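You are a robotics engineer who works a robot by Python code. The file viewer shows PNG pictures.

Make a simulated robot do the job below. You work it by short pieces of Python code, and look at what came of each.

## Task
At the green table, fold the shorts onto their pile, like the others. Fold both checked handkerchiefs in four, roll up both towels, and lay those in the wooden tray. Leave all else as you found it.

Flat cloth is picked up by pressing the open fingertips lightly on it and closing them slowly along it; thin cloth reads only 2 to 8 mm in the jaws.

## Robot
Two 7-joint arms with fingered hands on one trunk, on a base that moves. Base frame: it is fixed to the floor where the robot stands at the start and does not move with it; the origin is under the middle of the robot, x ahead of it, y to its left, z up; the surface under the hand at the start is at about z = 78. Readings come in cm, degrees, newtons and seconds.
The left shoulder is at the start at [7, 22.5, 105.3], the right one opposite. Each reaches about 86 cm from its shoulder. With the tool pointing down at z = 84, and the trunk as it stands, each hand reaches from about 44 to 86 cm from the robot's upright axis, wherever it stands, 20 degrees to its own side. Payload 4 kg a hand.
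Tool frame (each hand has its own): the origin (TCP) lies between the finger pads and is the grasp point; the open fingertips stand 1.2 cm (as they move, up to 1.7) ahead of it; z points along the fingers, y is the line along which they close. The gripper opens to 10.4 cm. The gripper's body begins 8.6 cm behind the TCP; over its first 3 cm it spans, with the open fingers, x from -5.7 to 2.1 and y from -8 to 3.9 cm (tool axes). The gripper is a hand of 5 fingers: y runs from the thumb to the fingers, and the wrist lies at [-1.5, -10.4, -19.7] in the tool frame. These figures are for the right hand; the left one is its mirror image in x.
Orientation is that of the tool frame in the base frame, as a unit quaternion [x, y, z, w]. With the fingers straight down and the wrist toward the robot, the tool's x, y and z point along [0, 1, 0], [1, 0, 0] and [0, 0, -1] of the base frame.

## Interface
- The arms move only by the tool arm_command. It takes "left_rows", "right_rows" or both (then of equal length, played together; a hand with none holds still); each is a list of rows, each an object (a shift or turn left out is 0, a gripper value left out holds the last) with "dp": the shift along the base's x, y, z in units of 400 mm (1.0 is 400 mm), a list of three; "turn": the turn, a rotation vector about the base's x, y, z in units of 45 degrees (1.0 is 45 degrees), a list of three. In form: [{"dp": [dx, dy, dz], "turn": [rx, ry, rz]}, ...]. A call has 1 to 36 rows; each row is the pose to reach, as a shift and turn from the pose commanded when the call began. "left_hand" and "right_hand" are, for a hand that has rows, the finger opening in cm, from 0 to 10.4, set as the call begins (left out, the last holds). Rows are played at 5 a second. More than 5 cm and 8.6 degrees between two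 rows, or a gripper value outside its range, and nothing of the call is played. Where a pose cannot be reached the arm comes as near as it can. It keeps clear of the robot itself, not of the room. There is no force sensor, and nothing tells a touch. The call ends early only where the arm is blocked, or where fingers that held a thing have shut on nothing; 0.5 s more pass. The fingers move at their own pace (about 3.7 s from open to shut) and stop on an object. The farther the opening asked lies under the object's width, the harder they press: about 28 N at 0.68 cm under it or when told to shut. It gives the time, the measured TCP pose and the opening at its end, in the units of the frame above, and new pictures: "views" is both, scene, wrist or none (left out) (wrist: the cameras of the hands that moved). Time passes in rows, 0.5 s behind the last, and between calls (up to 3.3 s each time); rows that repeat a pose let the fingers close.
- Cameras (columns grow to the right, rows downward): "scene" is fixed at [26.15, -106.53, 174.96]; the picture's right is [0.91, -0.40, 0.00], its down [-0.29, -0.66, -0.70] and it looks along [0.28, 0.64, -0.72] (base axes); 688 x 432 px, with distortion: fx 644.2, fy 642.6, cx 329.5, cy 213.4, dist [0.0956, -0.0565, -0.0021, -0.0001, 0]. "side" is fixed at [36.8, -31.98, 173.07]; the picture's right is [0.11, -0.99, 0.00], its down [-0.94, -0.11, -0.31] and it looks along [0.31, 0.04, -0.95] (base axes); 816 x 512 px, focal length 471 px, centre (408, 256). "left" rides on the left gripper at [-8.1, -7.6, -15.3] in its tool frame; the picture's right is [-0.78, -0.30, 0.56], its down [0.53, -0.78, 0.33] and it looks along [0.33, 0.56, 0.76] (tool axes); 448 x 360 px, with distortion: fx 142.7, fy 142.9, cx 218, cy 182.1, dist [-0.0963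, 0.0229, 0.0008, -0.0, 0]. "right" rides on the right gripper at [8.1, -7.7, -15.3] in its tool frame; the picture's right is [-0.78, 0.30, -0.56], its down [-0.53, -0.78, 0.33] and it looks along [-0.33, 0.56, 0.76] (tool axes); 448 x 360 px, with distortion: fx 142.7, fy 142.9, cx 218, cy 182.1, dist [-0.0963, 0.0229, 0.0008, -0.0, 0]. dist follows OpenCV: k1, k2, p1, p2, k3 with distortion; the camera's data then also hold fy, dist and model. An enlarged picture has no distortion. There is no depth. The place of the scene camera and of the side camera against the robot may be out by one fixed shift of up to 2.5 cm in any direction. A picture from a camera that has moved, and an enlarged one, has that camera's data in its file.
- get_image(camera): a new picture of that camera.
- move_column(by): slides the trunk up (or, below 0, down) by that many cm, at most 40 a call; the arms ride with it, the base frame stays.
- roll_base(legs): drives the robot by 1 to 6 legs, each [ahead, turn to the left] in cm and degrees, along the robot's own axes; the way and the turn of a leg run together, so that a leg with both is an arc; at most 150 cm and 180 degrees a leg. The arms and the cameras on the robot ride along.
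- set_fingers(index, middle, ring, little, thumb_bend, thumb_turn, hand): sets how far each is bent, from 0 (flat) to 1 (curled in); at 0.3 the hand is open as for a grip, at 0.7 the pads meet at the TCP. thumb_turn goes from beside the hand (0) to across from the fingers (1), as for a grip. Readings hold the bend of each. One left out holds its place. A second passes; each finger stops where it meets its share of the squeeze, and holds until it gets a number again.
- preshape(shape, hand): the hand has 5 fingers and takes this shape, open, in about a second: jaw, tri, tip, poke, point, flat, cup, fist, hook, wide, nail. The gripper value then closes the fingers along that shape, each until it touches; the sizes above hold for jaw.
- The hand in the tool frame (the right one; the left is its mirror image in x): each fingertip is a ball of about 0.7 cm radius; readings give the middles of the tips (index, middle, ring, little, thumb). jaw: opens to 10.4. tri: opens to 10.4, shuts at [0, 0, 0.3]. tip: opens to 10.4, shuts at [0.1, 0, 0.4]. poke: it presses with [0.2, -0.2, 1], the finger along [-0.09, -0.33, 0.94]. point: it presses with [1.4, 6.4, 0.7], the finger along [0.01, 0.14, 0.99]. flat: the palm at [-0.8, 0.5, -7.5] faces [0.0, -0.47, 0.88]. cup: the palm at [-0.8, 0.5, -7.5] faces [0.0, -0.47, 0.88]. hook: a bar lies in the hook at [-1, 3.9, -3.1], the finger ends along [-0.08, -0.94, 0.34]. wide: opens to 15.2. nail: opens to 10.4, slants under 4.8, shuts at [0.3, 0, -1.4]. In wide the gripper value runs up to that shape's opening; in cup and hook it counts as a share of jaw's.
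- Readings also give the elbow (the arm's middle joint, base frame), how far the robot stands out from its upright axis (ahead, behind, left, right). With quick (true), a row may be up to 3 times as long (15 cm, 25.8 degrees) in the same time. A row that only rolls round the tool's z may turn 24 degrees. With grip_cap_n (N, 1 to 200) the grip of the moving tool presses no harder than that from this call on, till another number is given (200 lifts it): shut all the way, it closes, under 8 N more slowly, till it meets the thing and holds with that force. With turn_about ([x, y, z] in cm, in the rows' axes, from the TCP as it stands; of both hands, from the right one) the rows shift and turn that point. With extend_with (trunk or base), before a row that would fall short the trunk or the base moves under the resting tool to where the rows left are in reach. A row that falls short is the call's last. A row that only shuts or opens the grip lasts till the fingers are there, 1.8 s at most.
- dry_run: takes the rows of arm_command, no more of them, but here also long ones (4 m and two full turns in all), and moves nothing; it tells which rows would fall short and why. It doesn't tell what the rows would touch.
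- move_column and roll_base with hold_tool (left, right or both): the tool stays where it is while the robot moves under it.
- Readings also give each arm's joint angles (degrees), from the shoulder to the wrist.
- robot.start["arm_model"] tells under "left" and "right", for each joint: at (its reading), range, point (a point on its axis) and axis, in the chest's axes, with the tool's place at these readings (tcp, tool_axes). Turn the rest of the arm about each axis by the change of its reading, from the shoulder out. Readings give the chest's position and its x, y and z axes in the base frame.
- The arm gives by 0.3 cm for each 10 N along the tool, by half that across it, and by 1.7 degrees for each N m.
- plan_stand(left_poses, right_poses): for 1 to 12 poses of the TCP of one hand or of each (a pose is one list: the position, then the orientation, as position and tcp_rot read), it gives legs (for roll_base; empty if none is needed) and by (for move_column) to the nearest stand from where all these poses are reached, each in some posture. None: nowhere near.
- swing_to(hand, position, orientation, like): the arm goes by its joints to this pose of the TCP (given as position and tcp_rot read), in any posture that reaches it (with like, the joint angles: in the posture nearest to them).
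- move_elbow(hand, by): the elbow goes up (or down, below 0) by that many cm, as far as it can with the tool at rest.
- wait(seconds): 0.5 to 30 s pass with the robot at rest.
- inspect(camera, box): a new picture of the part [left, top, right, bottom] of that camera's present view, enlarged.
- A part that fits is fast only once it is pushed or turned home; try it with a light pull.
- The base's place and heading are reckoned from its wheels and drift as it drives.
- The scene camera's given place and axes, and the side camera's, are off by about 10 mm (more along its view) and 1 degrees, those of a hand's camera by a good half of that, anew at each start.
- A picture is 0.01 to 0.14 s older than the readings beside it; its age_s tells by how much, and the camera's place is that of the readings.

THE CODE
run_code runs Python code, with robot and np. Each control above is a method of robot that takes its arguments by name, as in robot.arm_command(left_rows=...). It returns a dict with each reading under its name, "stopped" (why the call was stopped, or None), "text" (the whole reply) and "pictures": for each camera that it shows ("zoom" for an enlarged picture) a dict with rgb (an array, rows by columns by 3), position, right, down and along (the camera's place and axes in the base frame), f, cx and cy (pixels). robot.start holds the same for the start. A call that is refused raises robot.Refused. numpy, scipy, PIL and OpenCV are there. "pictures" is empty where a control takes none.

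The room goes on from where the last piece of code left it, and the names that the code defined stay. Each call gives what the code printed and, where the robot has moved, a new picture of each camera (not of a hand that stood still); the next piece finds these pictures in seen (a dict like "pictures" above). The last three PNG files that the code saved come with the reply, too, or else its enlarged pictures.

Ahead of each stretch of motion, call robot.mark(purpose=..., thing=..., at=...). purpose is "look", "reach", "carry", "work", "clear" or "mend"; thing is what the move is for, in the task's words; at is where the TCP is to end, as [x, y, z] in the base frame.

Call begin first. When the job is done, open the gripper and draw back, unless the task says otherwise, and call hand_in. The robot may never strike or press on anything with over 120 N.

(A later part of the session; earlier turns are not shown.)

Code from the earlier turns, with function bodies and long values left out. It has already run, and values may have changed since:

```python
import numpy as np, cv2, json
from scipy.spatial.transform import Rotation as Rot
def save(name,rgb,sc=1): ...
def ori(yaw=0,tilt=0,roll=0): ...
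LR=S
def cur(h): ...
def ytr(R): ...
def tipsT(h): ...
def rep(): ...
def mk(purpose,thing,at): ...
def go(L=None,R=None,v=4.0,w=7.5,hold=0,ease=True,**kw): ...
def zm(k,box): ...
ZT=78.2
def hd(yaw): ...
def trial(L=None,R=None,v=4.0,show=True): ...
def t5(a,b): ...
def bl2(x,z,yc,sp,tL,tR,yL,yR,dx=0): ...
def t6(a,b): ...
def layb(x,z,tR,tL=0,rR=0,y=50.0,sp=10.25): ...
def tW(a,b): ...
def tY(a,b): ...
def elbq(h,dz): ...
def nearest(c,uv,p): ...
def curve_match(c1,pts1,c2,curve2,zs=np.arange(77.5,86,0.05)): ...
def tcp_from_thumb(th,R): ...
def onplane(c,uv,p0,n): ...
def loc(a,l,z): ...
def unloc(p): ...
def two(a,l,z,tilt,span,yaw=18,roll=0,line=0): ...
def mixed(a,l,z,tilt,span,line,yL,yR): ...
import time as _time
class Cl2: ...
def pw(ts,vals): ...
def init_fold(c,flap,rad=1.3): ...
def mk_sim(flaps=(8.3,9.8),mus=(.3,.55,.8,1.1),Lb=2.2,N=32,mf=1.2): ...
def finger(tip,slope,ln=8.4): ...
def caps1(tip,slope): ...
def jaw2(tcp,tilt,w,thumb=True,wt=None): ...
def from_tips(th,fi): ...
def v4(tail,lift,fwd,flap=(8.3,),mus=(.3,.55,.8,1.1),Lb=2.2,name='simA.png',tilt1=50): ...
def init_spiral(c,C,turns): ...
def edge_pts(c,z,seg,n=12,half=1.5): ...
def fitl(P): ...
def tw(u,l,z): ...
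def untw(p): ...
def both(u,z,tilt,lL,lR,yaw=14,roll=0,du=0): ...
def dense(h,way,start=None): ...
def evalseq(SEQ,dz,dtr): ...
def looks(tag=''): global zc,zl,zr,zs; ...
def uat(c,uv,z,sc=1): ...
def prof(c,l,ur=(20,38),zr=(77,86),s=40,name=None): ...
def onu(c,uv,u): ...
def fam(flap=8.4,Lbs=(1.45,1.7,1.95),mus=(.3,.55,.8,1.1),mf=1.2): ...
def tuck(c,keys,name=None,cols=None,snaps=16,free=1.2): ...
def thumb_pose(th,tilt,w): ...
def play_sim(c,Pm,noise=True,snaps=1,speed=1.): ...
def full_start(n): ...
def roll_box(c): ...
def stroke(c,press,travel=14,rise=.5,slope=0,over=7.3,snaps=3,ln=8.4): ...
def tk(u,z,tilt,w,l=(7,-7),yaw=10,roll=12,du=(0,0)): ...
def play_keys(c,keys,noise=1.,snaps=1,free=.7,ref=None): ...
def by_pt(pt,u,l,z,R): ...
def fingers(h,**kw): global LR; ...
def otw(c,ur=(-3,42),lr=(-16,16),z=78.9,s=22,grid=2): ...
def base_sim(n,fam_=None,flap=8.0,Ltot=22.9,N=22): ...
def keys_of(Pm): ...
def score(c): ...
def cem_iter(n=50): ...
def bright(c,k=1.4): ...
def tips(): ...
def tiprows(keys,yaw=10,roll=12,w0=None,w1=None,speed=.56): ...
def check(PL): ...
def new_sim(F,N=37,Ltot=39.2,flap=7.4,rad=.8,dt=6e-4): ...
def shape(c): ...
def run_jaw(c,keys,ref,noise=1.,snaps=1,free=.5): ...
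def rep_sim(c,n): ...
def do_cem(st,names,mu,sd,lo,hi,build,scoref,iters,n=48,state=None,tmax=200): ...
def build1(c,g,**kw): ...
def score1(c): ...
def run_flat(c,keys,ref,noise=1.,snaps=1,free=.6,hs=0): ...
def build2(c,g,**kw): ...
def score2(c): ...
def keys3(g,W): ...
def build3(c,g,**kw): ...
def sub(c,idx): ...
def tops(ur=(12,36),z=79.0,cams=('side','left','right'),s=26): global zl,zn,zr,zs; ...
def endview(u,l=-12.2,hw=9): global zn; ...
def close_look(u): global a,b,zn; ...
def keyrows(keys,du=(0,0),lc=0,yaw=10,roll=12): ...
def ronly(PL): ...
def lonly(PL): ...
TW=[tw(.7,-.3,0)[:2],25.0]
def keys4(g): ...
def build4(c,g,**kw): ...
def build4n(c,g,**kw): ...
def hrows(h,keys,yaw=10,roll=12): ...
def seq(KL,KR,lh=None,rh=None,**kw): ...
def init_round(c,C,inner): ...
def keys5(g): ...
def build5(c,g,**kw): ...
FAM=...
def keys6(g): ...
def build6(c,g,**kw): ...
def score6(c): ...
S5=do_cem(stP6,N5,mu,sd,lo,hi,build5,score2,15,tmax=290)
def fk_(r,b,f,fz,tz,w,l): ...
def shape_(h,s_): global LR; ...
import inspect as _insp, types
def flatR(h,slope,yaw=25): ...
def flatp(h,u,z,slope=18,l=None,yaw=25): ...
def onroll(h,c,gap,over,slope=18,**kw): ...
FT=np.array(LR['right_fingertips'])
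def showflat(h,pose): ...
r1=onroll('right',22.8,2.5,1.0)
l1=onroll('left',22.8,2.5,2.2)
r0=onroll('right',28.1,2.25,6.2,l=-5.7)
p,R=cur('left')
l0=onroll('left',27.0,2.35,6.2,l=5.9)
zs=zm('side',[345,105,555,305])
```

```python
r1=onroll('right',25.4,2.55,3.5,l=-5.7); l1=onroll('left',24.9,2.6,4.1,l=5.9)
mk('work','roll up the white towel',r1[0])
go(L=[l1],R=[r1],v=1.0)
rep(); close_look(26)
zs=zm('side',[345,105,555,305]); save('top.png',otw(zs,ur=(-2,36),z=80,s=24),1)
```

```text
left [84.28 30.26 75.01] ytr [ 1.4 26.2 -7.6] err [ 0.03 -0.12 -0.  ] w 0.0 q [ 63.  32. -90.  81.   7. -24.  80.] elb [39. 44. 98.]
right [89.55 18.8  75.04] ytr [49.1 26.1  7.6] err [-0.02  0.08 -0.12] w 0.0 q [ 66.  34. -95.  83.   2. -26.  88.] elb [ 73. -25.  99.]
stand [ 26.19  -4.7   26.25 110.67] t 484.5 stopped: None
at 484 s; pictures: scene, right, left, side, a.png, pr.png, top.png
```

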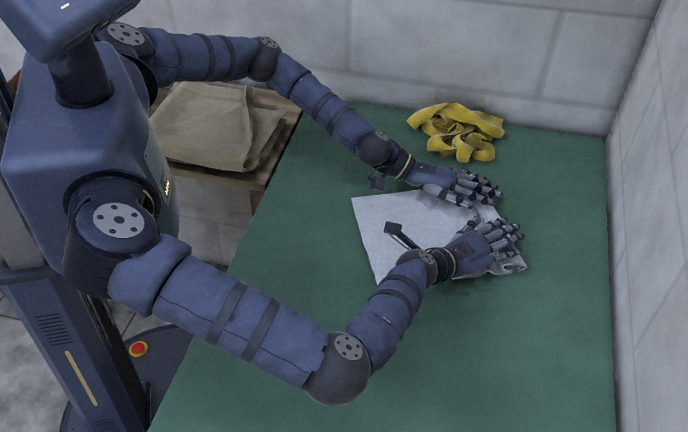

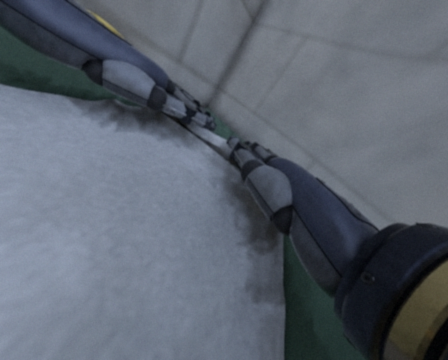

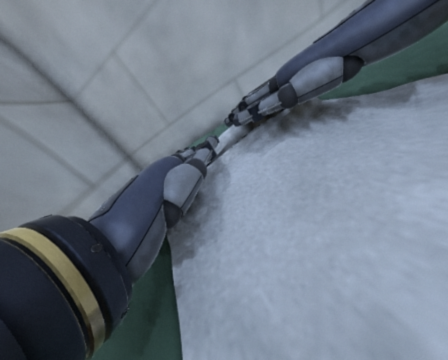

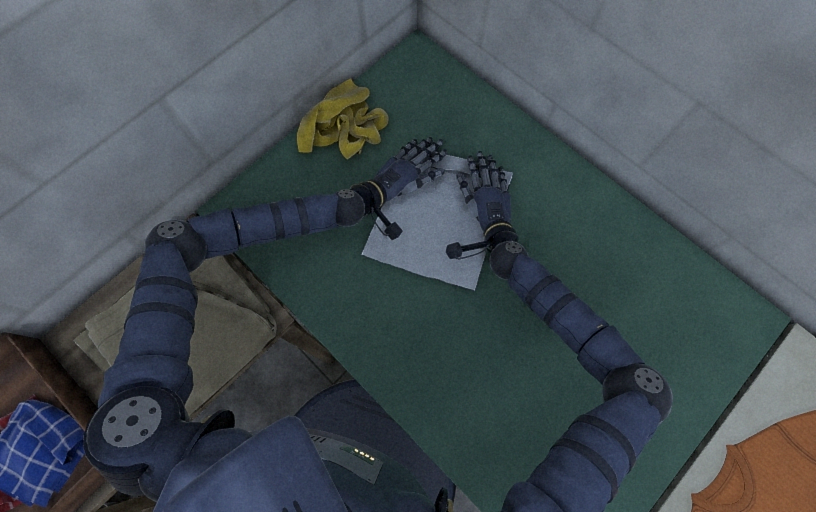

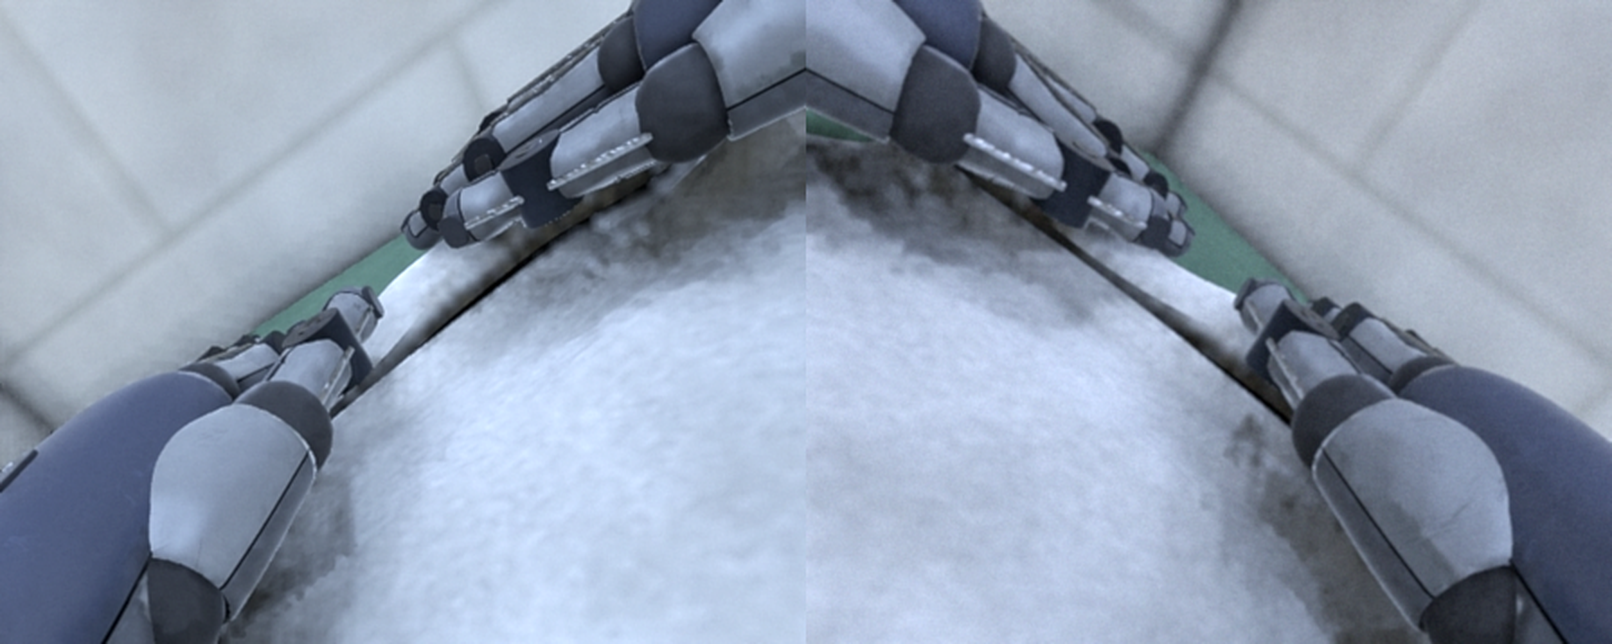

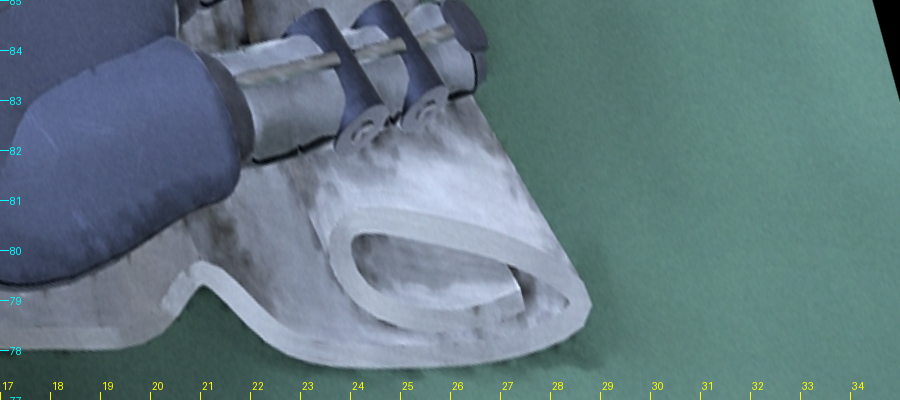

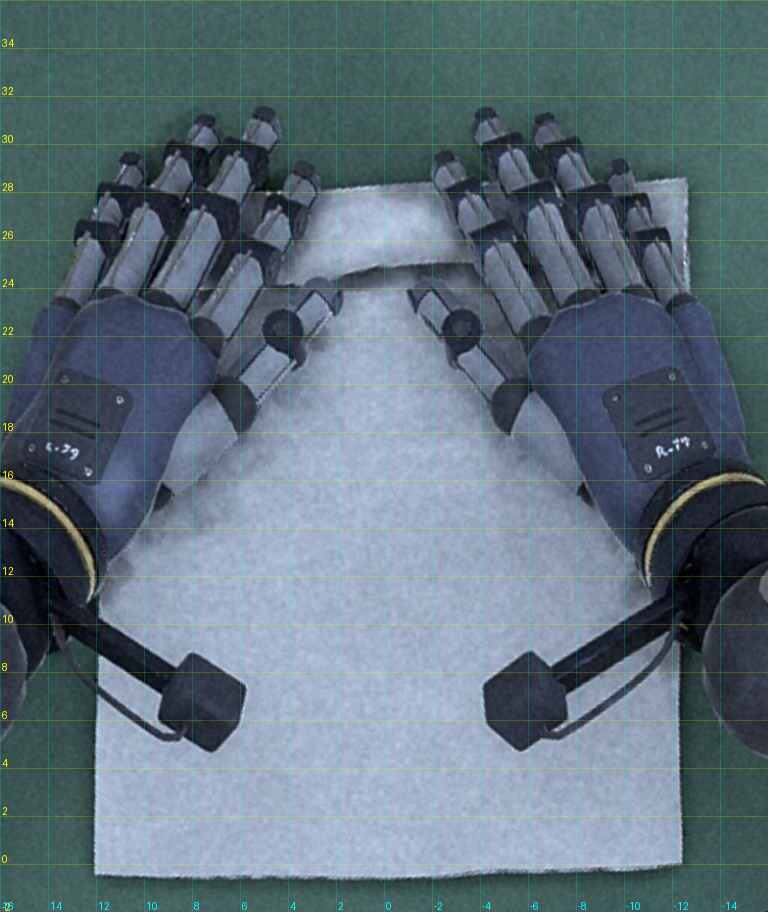

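```python
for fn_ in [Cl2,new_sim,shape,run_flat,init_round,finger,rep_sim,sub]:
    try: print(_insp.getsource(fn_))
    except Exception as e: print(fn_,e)
print(np.array([untw(q)-[0,0,ZT] for q in tipsT('right')]).round(1)); print(np.array([untw(q)-[0,0,ZT] for q in tipsT('left')]).round(1))
```

```text
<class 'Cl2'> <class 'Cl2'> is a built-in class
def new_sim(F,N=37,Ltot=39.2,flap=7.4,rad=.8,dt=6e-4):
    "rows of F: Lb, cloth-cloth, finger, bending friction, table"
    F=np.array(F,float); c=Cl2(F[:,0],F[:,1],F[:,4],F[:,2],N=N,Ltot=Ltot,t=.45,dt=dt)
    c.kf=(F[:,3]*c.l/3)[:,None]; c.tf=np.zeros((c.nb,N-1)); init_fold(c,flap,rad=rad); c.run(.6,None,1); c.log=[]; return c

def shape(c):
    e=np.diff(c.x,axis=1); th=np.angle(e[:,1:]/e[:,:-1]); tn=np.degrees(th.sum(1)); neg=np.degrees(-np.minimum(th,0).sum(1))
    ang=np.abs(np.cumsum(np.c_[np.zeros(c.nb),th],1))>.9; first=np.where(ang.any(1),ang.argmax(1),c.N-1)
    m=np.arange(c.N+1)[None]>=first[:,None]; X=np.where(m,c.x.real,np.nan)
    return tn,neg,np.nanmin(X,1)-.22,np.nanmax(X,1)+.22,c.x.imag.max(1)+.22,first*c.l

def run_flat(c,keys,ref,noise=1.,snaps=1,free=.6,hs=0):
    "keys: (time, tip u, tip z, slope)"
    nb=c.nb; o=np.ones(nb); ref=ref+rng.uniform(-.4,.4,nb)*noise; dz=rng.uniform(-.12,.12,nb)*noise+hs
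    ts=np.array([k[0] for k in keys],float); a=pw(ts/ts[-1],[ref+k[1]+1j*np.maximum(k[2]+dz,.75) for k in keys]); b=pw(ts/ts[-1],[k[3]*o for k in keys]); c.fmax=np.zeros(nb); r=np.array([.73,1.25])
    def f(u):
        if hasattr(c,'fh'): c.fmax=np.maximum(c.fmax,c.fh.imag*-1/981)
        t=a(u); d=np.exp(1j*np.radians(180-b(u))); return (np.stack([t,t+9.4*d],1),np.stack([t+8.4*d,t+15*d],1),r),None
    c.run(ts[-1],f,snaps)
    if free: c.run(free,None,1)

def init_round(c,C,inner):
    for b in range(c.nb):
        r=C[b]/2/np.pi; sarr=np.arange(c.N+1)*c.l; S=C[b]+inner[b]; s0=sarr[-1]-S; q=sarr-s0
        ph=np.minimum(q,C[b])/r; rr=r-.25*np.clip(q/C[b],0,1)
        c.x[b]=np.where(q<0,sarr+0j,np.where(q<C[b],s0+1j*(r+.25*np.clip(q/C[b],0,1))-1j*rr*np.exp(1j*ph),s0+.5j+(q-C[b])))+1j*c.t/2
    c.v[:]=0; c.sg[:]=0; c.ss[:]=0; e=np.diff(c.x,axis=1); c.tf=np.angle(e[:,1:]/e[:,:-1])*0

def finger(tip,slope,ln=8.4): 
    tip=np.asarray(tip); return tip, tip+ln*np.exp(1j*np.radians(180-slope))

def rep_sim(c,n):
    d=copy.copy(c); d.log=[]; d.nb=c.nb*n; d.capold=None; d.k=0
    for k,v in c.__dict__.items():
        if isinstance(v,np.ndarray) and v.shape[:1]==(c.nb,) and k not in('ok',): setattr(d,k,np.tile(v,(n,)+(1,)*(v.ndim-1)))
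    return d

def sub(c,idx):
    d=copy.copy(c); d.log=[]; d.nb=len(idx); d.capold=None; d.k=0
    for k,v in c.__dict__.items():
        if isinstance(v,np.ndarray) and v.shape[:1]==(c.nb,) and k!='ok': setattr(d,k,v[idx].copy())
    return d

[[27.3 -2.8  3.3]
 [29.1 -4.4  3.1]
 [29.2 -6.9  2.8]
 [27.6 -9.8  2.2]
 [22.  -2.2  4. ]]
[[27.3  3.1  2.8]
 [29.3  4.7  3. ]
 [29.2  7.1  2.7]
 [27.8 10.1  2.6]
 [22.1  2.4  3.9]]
at 484 s; pictures: none, as the robot has not moved
```

```python
print(FAM)
def from_prof(F,pts,N=37,Ltot=39.2):
    "pts: centre line from the roll's foot to the inner end (u, height)"
    F=np.array(F,float); c=Cl2(F[:,0],F[:,1],F[:,4],F[:,2],N=N,Ltot=Ltot,t=.45,dt=6e-4)
    c.kf=(F[:,3]*c.l/3)[:,None]; c.tf=np.zeros((c.nb,N-1))
    z=np.array([complex(*p) for p in pts]); z=np.r_[z[0]-40,z][::-1]; s=np.r_[0,np.cumsum(abs(np.diff(z)))]
    S=np.arange(N+1)*c.l; x=(np.interp(S,s,z.real)+1j*np.interp(S,s,z.imag))[::-1]
    c.x[:]=x; c.v[:]=0; return c
P0=[(27.5,.225),(29,.32),(29.9,.8),(30.3,1.5),(30,2.2),(29.2,2.65),(28.3,2.75),(27.2,2.45),(26.3,1.85),(26.05,1.3),(26.6,.85),(27.8,.7),(29.1,.9)]
F=np.array([[Lb,mc,1.2,bf,.8] for Lb in (1.3,1.7) for mc in (.15,.4,.8) for bf in (FAM[:,3].min(),FAM[:,3].max())])
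c=from_prof(F,P0); c.run(.6,None,1)
def kf(t,cc,gap,over,sl): return (t,cc+over,gap+.8/np.cos(np.radians(sl))-over*np.tan(np.radians(sl)),sl)
t0=_time.time()
run_flat(c,[kf(0,28.1,3.6,6.2,18),kf(.5,28.1,2.25,6.2,18),kf(.8,28.1,2.25,6.2,18)],0,noise=0,free=0)
run_flat(c,[kf(0,28.1,2.25,6.2,18),kf(1.2,25.4,2.55,3.5,18)],0,noise=0,snaps=2,free=0)
cH=sub(c,np.arange(c.nb))
run_flat(c,[kf(0,25.4,2.55,3.5,18),kf(1.2,22.8,2.6,.8,18)],0,noise=0,snaps=2,free=.6)
c.draw('simA.png',xr=(18,34),h=6,sc=13); print(_time.time()-t0); print(F)
```

```text
[[1.8  0.6  1.3  0.1  0.5 ]
 [1.9  0.9  1.   0.15 0.4 ]
 [1.95 0.7  1.4  0.06 0.6 ]
 [2.   1.   1.3  0.12 0.5 ]
 [2.1  0.7  1.   0.16 0.7 ]
 [2.1  0.85 1.5  0.1  0.45]]
2.142519235610962
[[1.3  0.15 1.2  0.06 0.8 ]
 [1.3  0.15 1.2  0.16 0.8 ]
 [1.3  0.4  1.2  0.06 0.8 ]
 [1.3  0.4  1.2  0.16 0.8 ]
 [1.3  0.8  1.2  0.06 0.8 ]
 [1.3  0.8  1.2  0.16 0.8 ]
 [1.7  0.15 1.2  0.06 0.8 ]
 [1.7  0.15 1.2  0.16 0.8 ]
 [1.7  0.4  1.2  0.06 0.8 ]
 [1.7  0.4  1.2  0.16 0.8 ]
 [1.7  0.8  1.2  0.06 0.8 ]
 [1.7  0.8  1.2  0.16 0.8 ]]
at 484 s; pictures: simA.png
```

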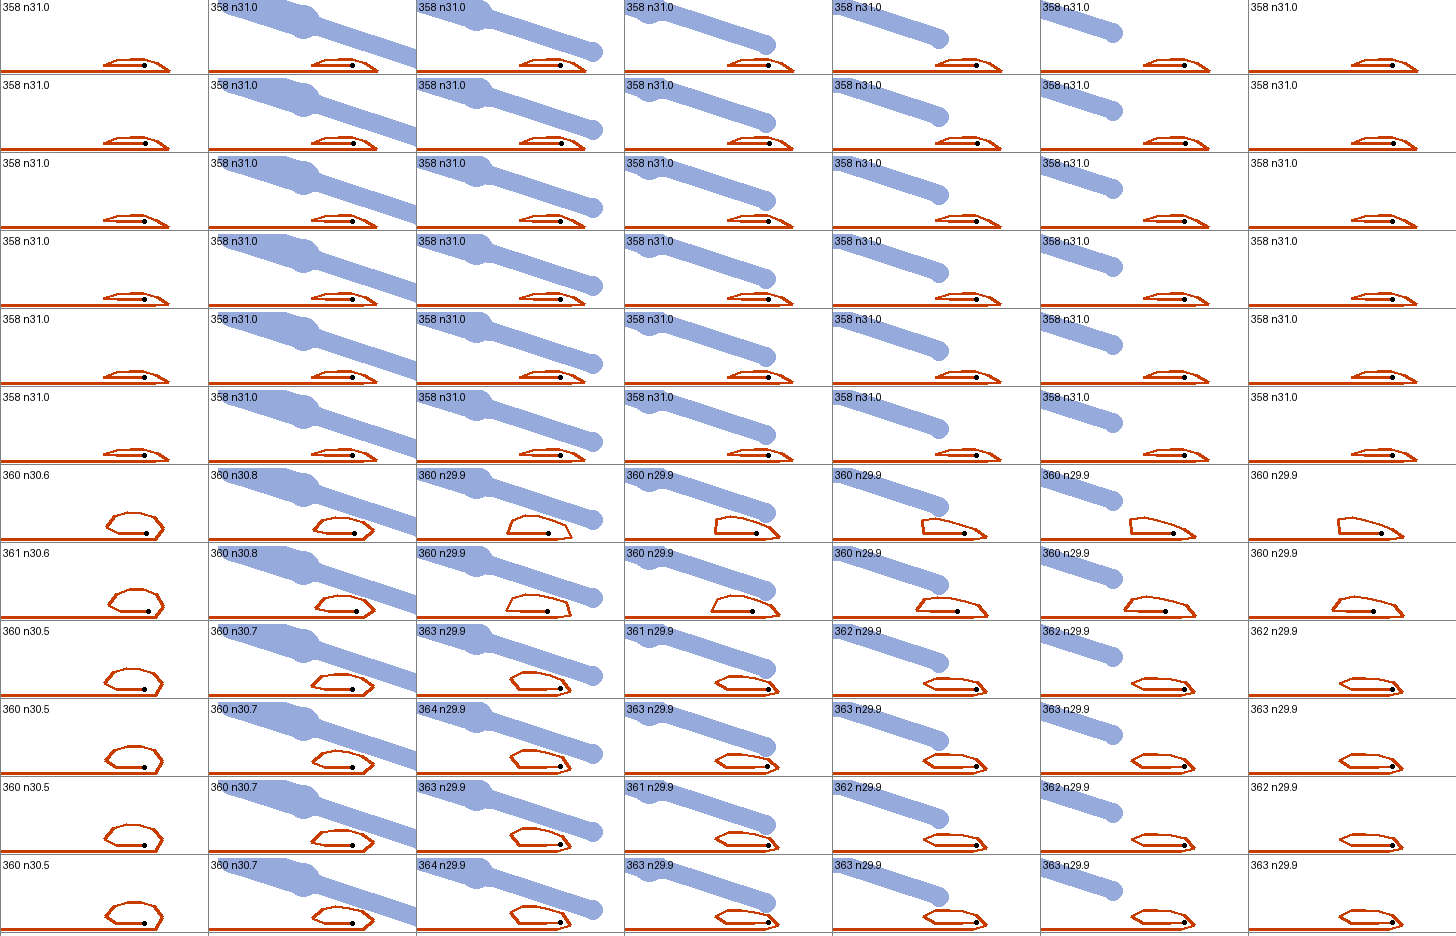

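```python
F=np.array([[Lb,mc,1.2,bf,.6] for Lb in (1.9,2.2) for mc in (.2,.5,.9) for bf in (.08,.2)])
c=from_prof(F,P0); c.run(.6,None,1)
run_flat(c,[kf(0,28.1,3.6,6.2,18),kf(.5,28.1,2.2,6.2,18),kf(.8,28.1,2.2,6.2,18)],0,noise=0,free=0)
run_flat(c,[kf(0,28.1,2.2,6.2,18),kf(1.2,25.4,2.45,3.5,18)],0,noise=0,snaps=2,free=0)
cH=sub(c,np.arange(c.nb))
run_flat(c,[kf(0,25.4,2.45,3.5,18),kf(1.2,22.8,2.5,.8,18)],0,noise=0,snaps=2,free=.6)
c.draw('simA.png',xr=(18,34),h=6,sc=13)
```

```text
at 484 s; pictures: simA.png
```

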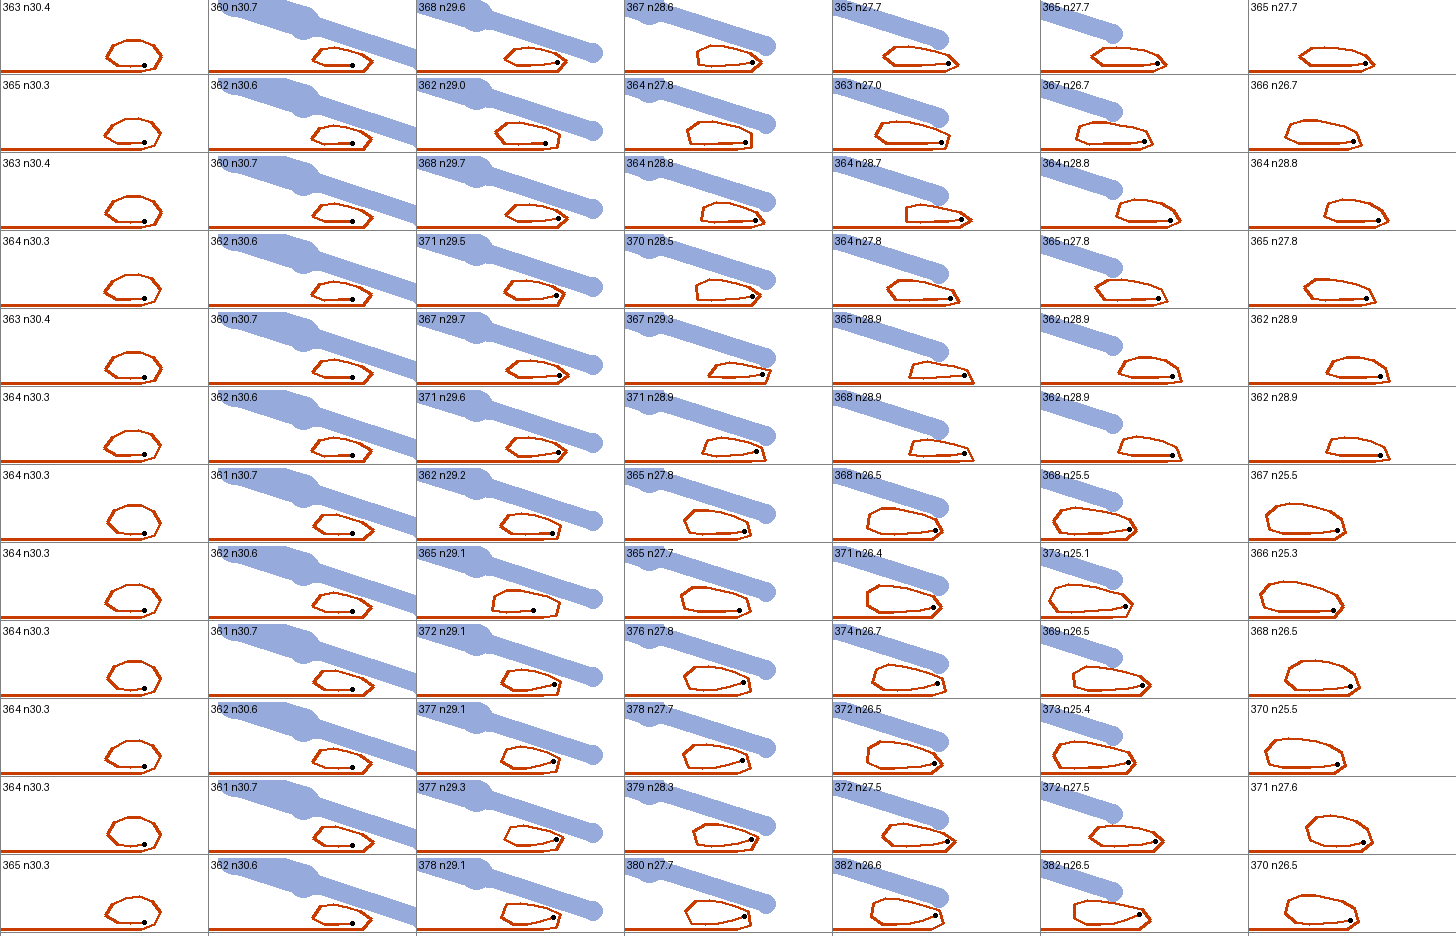

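```python
P1=[(25,.225),(27,.35),(28.2,.7),(28.6,1.2),(28,1.8),(27,2.2),(25.5,2.65),(24.3,2.85),(23.8,2.4),(23.9,1.7),(24.7,1.05),(26,.9),(27.4,1.2)]
FAM2=np.array([[2.0,.3,1.2,.2,.6],[2.0,.7,1.3,.15,.5],[2.2,.25,1.0,.08,.6],[2.2,.5,1.3,.15,.5],[2.2,.9,1.2,.2,.7],[2.35,.5,1.1,.1,.5]])
cS=from_prof(FAM2,P1); run_flat(cS,[(0,29.15,2.9,18),(.5,29.15,2.9,18)],0,noise=0,free=0); cS.log=[]; cS.x00=cS.x[:,0].real.copy()
def keysF(g):
    return [(0,29.15,2.9,18),(.6,29.15-g['d1'],g['z1'],g['s1']),(1.2,29.15-g['d1']-g['d2'],g['z2'],g['s2']),(1.8,29.15-g['d1']-g['d2']-g['d3'],g['z3'],g['s2'])]
def buildF(c,g,**kw): run_flat(c,keysF(g),0,noise=.6,free=0,**kw)
def scoreF(c):
    tn,neg,a,b,h,s0=shape(c); W=b-a
    return np.clip((tn-360)/180,-1,1.2)-.15*np.maximum(0,W-4.6)-.002*np.maximum(0,neg-40)-.002*np.maximum(0,c.fmax-60)-.1*np.maximum(0,c.x00-c.x[:,0].real-.3)
nm=['d1','z1','s1','d2','z2','s2','d3','z3']
t0=_time.time()
sF=do_cem(cS,nm,[1.5,2.7,12,2,2.5,12,2,2.4],[1.5,.5,5,1,.5,8,1,.5],[-3,1.6,7,0,1.6,7,0,1.6],[5,4.5,40,5,4.5,45,5,4.5],buildF,scoreF,8,n=48,tmax=150)
print(_time.time()-t0)
c=rep_sim(cS,2); buildF(c,dict(zip(nm,sF['mu'])),snaps=6); c.run(.6,None,1); c.draw('simA.png',xr=(17,33),h=6,sc=13)
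```

```text
cand -0.22 best -0.02 elite -0.05 all -0.16 | cand -0.10 best 0.03 elite 0.00 all -0.11 | cand 0.00 best 0.04 elite 0.02 all -0.03 | cand 0.00 best 0.05 elite 0.03 all -0.03 | cand 0.08 best 0.11 elite 0.06 all -0.02 | cand 0.07 best 0.10 elite 0.08 all -0.00 | cand 0.09 best 0.10 elite 0.07 all -0.01 | cand 0.06 best 0.20 elite 0.10 all 0.00 | 
{'d1': -1.16, 'z1': 2.54, 's1': 13.52, 'd2': 2.04, 'z2': 2.58, 's2': 27.47, 'd3': 2.72, 'z3': 3.26}
67.11348533630371
at 484 s; pictures: simA.png
```

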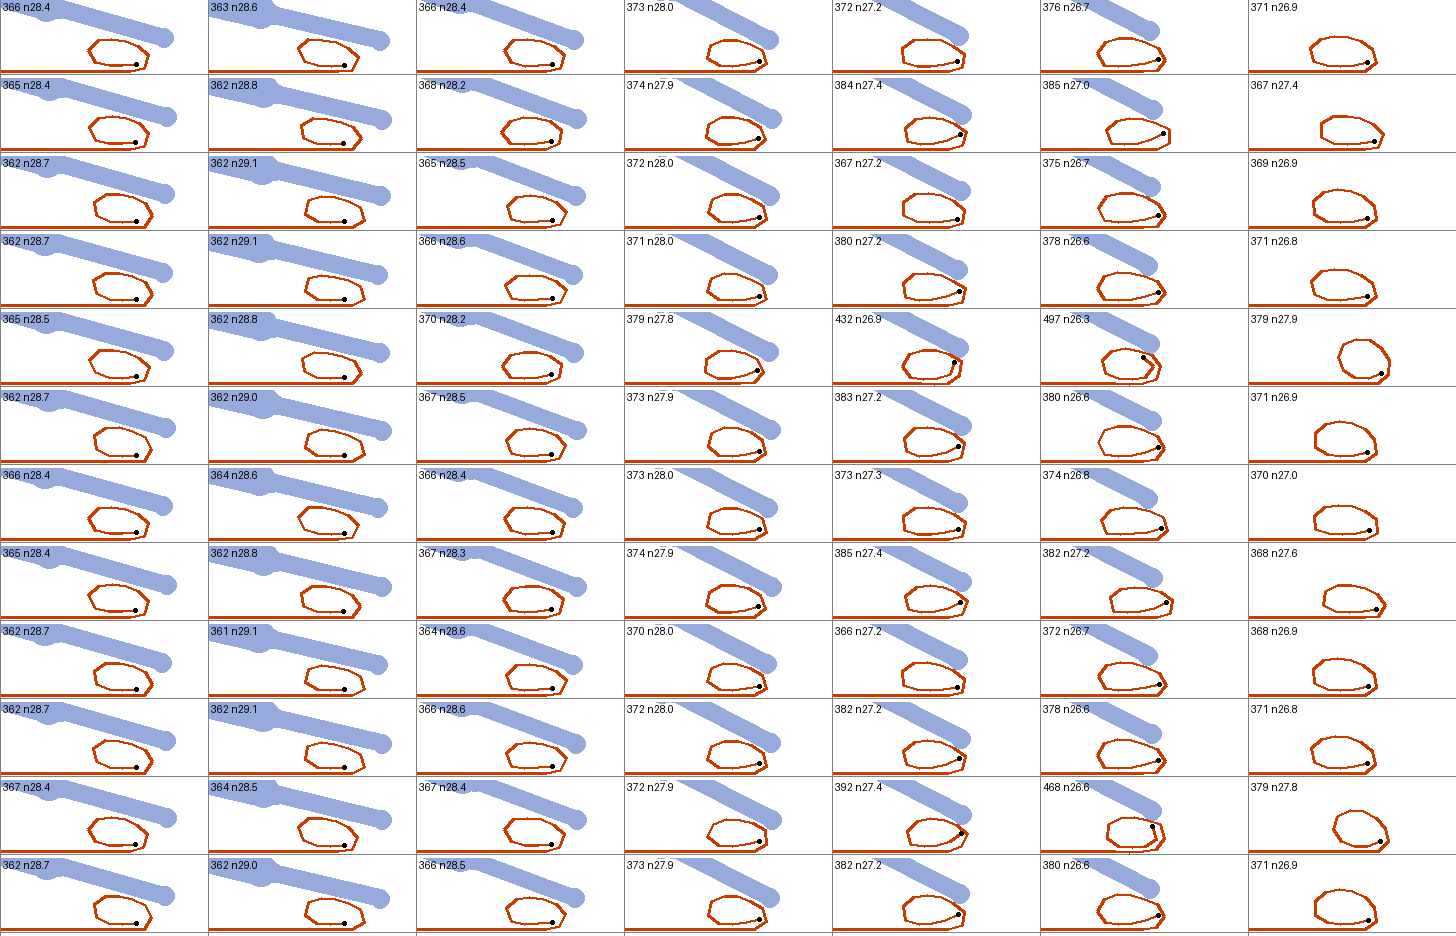

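```python
import itertools
def run_plate(c,c0,gap,grow,slope,adv,Tt=3.,snaps=1):
    o=np.ones(c.nb); tn=np.tan(np.radians(slope))
    def f(u):
        cc=c0-adv*u; g=gap+grow*adv*u+(.6*max(0,1-u*12)); over=adv*(1-u)*0+(-adv*u)+adv+3
        t=cc+over+1j*(g+.75/np.cos(np.radians(slope))-over*tn); d=np.exp(1j*np.radians(180-slope*o))
        return (np.stack([t*o],1),np.stack([t+25*d],1),np.array([.75])),None
    c.run(Tt,f,snaps)
G=list(itertools.product((0,8,18),(2.1,2.5,2.9),(0.03,.12)))
c=rep_sim(cS,len(G)); A=np.repeat(np.array(G,float),cS.nb,0)
run_plate(c,26.2,A[:,1],A[:,2],A[:,0],9.,snaps=1); c.run(.7,None,1)
tn,neg,a,b,h,s0=shape(c)
for i,g in enumerate(G): print(g,tn.reshape(len(G),-1)[i].round(),(b-a).reshape(len(G),-1)[i].round(1),b.reshape(len(G),-1)[i].round())
cR=sub(cS,np.arange(6)); cR.run(.8,None,1); cR.log=[]
c=rep_sim(cR,2); n5=['tu1','t1','f1','z1','tu2','t2','z2','w2','f3','z3','t3','f3b','z3b','t3b','f4','z4','t4','w4','f5','z5','t5']
build5(c,dict(zip(n5,S5['mu'])),snaps=11); c.draw('simA.png',xr=(17,32),h=6,sc=9)
```

```text
(0, 2.1, 0.03) [370. 369. 369. 372. 372. 371.] [5.3 5.2 5.5 6.  5.1 5.4] [28. 28. 27. 27. 28. 27.]
(0, 2.1, 0.12) [371. 369. 369. 372. 373. 372.] [5.3 5.2 5.5 5.2 5.1 5.4] [28. 28. 27. 28. 28. 27.]
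(0, 2.5, 0.03) [372. 372. 371. 374. 374. 373.] [5.  5.1 5.1 5.1 5.  4.9] [28. 28. 28. 28. 28. 28.]
(0, 2.5, 0.12) [371. 371. 372. 375. 374. 374.] [5.  5.1 5.1 5.  4.9 5. ] [28. 28. 28. 28. 28. 28.]
(0, 2.9, 0.03) [367. 366. 373. 369. 368. 375.] [5.  5.  4.8 4.9 5.  4.8] [29. 29. 28. 29. 29. 28.]
(0, 2.9, 0.12) [367. 366. 371. 368. 367. 373.] [5.  5.  4.8 4.9 5.  4.8] [29. 29. 28. 29. 29. 28.]
(8, 2.1, 0.03) [366. 363. 366. 367. 366. 368.] [6.6 6.2 7.  7.4 6.2 7.2] [26. 27. 25. 24. 27. 24.]
(8, 2.1, 0.12) [371. 368. 368. 372. 372. 371.] [6.  5.2 5.6 6.  5.2 6. ] [27. 28. 27. 27. 28. 26.]
(8, 2.5, 0.03) [369. 371. 370. 372. 373. 373.] [6.4 5.2 6.8 6.9 5.2 6.6] [26. 28. 25. 25. 28. 25.]
(8, 2.5, 0.12) [374. 372. 372. 373. 374. 376.] [5.1 5.1 5.4 5.4 5.  5.5] [28. 28. 27. 27. 28. 27.]
(8, 2.9, 0.03) [372. 372. 371. 373. 375. 374.] [5.8 5.1 6.1 5.9 5.1 6. ] [27. 28. 26. 26. 28. 26.]
(8, 2.9, 0.12) [367. 367. 373. 375. 368. 374.] [5.  5.  4.8 4.8 5.  4.9] [29. 29. 28. 28. 29. 28.]
(18, 2.1, 0.03) [361. 360. 362. 363. 362. 365.] [8.5 8.3 8.6 8.8 8.  8.6] [23. 23. 22. 21. 23. 21.]
(18, 2.1, 0.12) [365. 361. 366. 366. 366. 368.] [7.4 7.1 7.8 7.7 7.  7.6] [24. 25. 23. 23. 25. 23.]
(18, 2.5, 0.03) [363. 362. 365. 368. 365. 369.] [7.6 7.5 8.2 8.3 7.3 8.2] [24. 25. 23. 22. 24. 22.]
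(18, 2.5, 0.12) [368. 365. 370. 372. 705. 373.] [7.  6.4 7.2 7.2 5.2 7.1] [25. 26. 24. 24. 20. 24.]
(18, 2.9, 0.03) [365. 365. 367. 370. 735. 373.] [7.2 6.5 7.4 7.8 4.8 7.7] [24. 26. 24. 23. 20. 23.]
(18, 2.9, 0.12) [370. 371. 371. 374. 589. 375.] [6.3 6.1 6.6 6.7 4.4 6.7] [26. 27. 25. 25. 23. 25.]
at 484 s; pictures: simA.png
```

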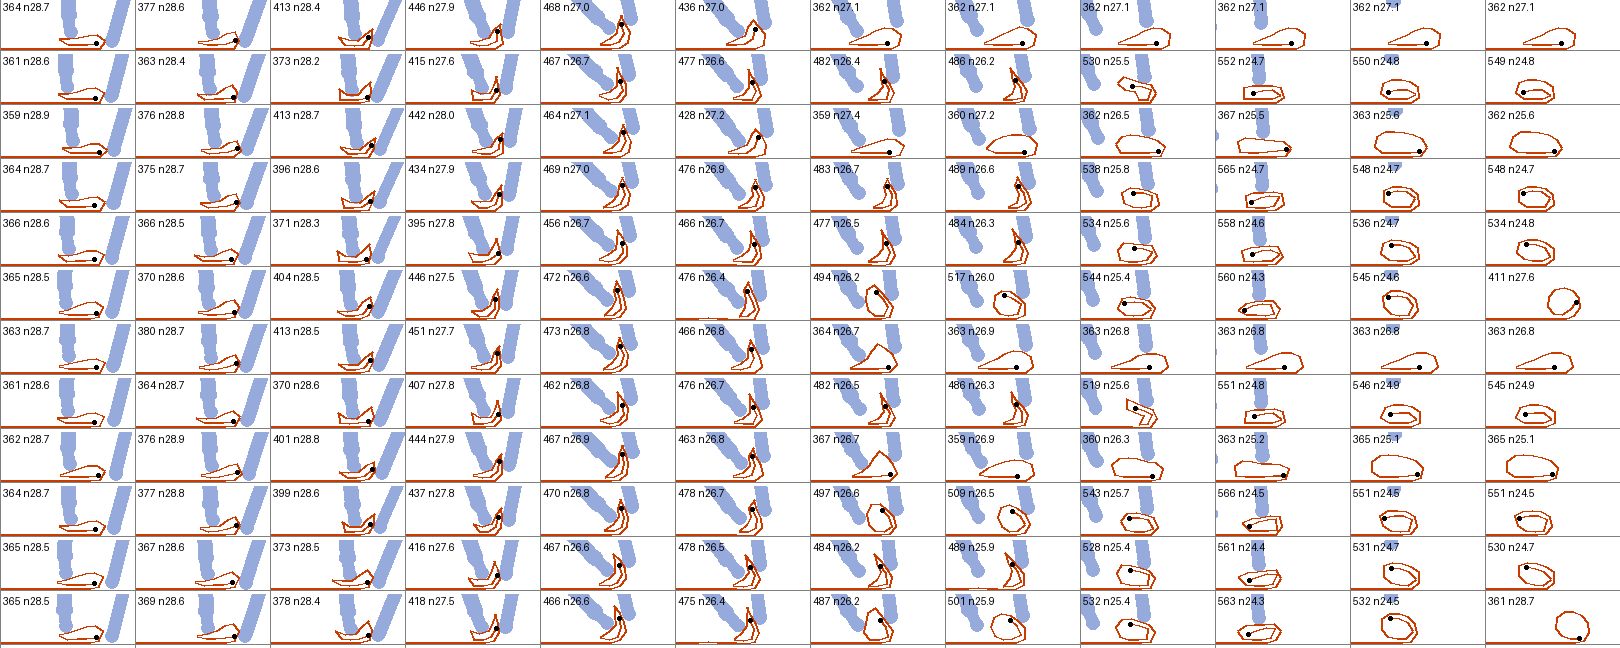

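```python
FAM3=np.array([[2.0,.6,1.3,.15,.5],[2.0,.9,1.2,.2,.5],[2.1,.75,1.3,.1,.6],[2.2,.6,1.3,.2,.5],[2.2,.9,1.2,.12,.7],[2.3,.75,1.4,.15,.5],[2.1,1.1,1.3,.15,.6],[2.3,1.0,1.1,.08,.6]])
cS=from_prof(FAM3,P1); run_flat(cS,[(0,29.15,2.9,18),(.5,29.15,2.9,18)],0,noise=0,free=0); cS.log=[]; cS.x00=cS.x[:,0].real.copy()
def scoreF(c):
    tn,neg,a,b,h,s0=shape(c); W=b-a
    return np.clip((tn-360)/180,-1,1.2)+.1*np.minimum(c.x[:,-1].imag,2)-.04*np.maximum(0,W-4.6)-.002*np.maximum(0,neg-40)-.002*np.maximum(0,c.fmax-60)-.1*np.maximum(0,c.x00-c.x[:,0].real-.3)
sF=do_cem(cS,nm,[1,2.8,25,2.2,3.1,27,2.2,3.2],[1.2,.5,8,1,.4,8,1,.4],[-3,1.2,7,0,1.6,7,0,1.6],[5,4.5,50,5,4.5,55,5,4.5],buildF,scoreF,14,n=48,tmax=170)
c=rep_sim(cS,2); buildF(c,dict(zip(nm,sF['mu'])),snaps=6); c.run(.6,None,1); c.draw('simA.png',xr=(17,33),h=5.5,sc=12)
```

```text
cand 0.63 best 0.63 elite 0.50 all 0.25 | cand 0.65 best 0.65 elite 0.58 all 0.28 | cand 0.65 best 0.74 elite 0.65 all 0.35 | cand 0.76 best 0.91 elite 0.73 all 0.49 | cand 0.80 best 0.83 elite 0.76 all 0.49 | cand 0.79 best 0.82 elite 0.75 all 0.51 | cand 0.70 best 0.79 elite 0.77 all 0.60 | cand 0.79 best 0.85 elite 0.80 all 0.63 | cand 0.79 best 0.86 elite 0.80 all 0.64 | cand 0.92 best 1.03 elite 0.87 all 0.68 | cand 0.81 best 0.93 elite 0.85 all 0.66 | cand 0.80 best 0.94 elite 0.86 all 0.66 | cand 0.80 best 1.05 elite 0.91 all 0.73 | cand 0.82 best 0.95 elite 0.86 all 0.71 | 
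{'d1': 0.19, 'z1': 2.29, 's1': 31.98, 'd2': 3.76, 'z2': 3.42, 's2': 40.41, 'd3': 3.18, 'z3': 3.29}
at 484 s; pictures: simA.png
```

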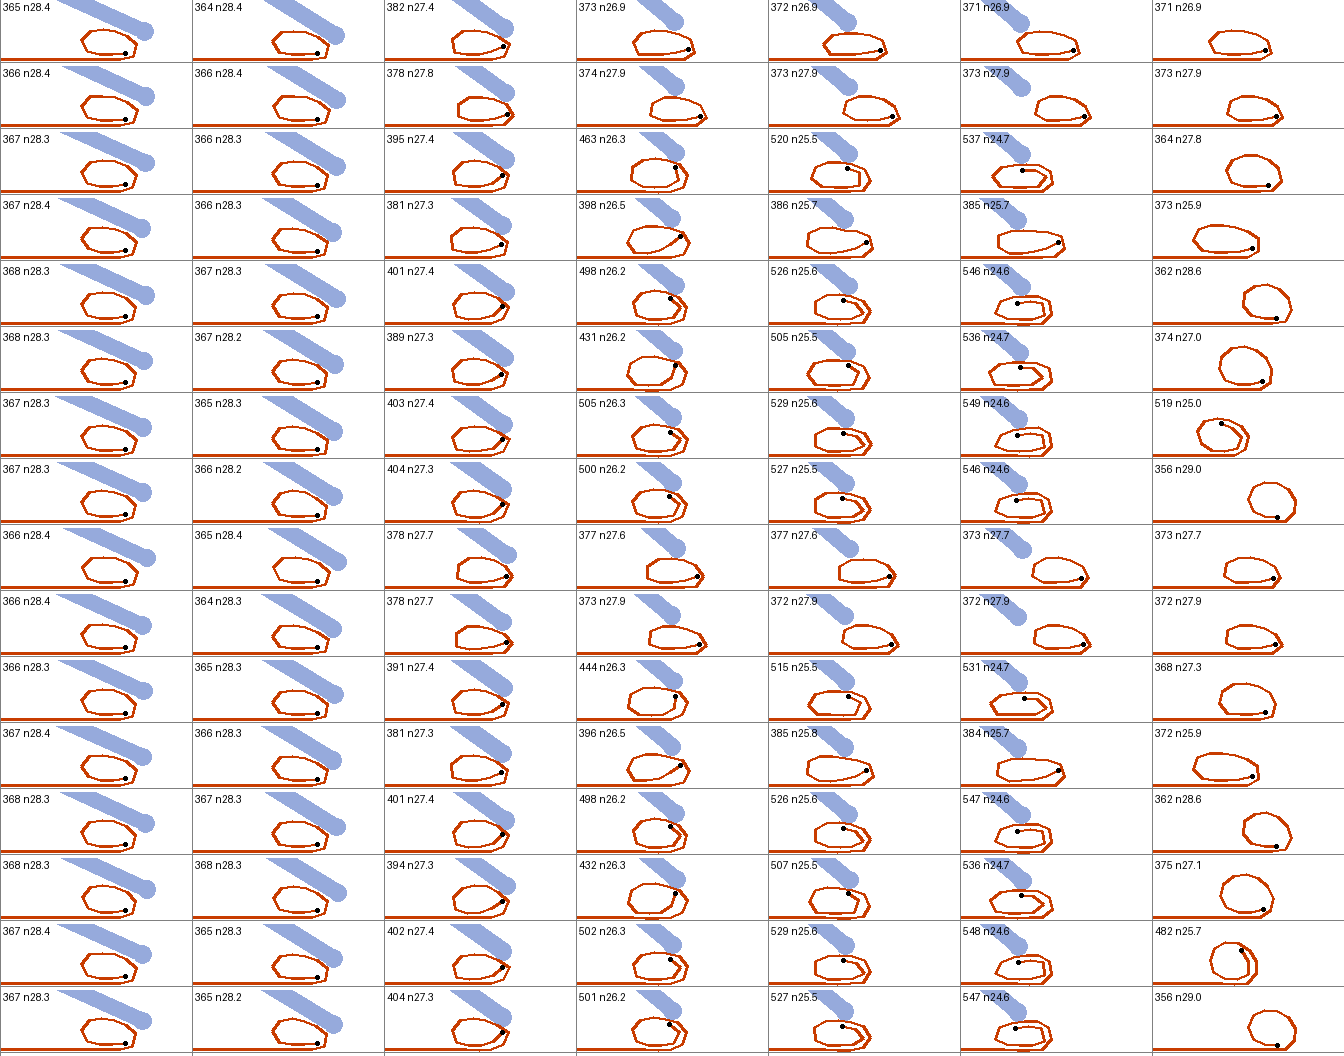

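```python
Lk=[flatp('left',28.6,2.4,32,l=5.9),flatp('left',24.9,3.35,40,l=5.9)]
Rk=[flatp('right',28.8,2.35,32,l=-5.7),flatp('right',25.2,3.35,40,l=-5.7)]
trial(Lk,Rk,v=.9)
mk('work','roll up the white towel',Rk[-1][0])
go(L=Lk,R=Rk,v=1.0,w=5)
rep(); close_look(24)
zs=zm('side',[345,105,555,305]); save('top.png',otw(zs,ur=(8,34),z=80,s=24),1)
```

```text
10 rows: every row is in reach
    left [  92.   32. -117.   89.   59.  -25.   67.] [ 41.  46. 111.] (np.float64(5.6), 'wrist/green', 0)
    right [  95.   32. -121.   91.   55.  -24.   75.] [ 75. -23. 112.] (np.float64(5.7), 'wrist/green', 0)
left [79.35 28.01 79.82] ytr [  5.7   5.2 -15.8] err [ 0.05 -0.06  0.02] w 0.0 q [  92.   32. -116.   90.   59.  -26.   67.] elb [ 41.  46. 111.]
right [84.94 16.64 79.77] ytr [44.6  5.2 15.9] err [-0.04  0.06 -0.03] w 0.0 q [  95.   32. -121.   91.   56.  -24.   74.] elb [ 75. -24. 112.]
stand [ 26.19  -4.68  26.25 110.43] t 486.8 stopped: None
at 487 s; pictures: scene, right, left, side, a.png, pr.png, top.png
```

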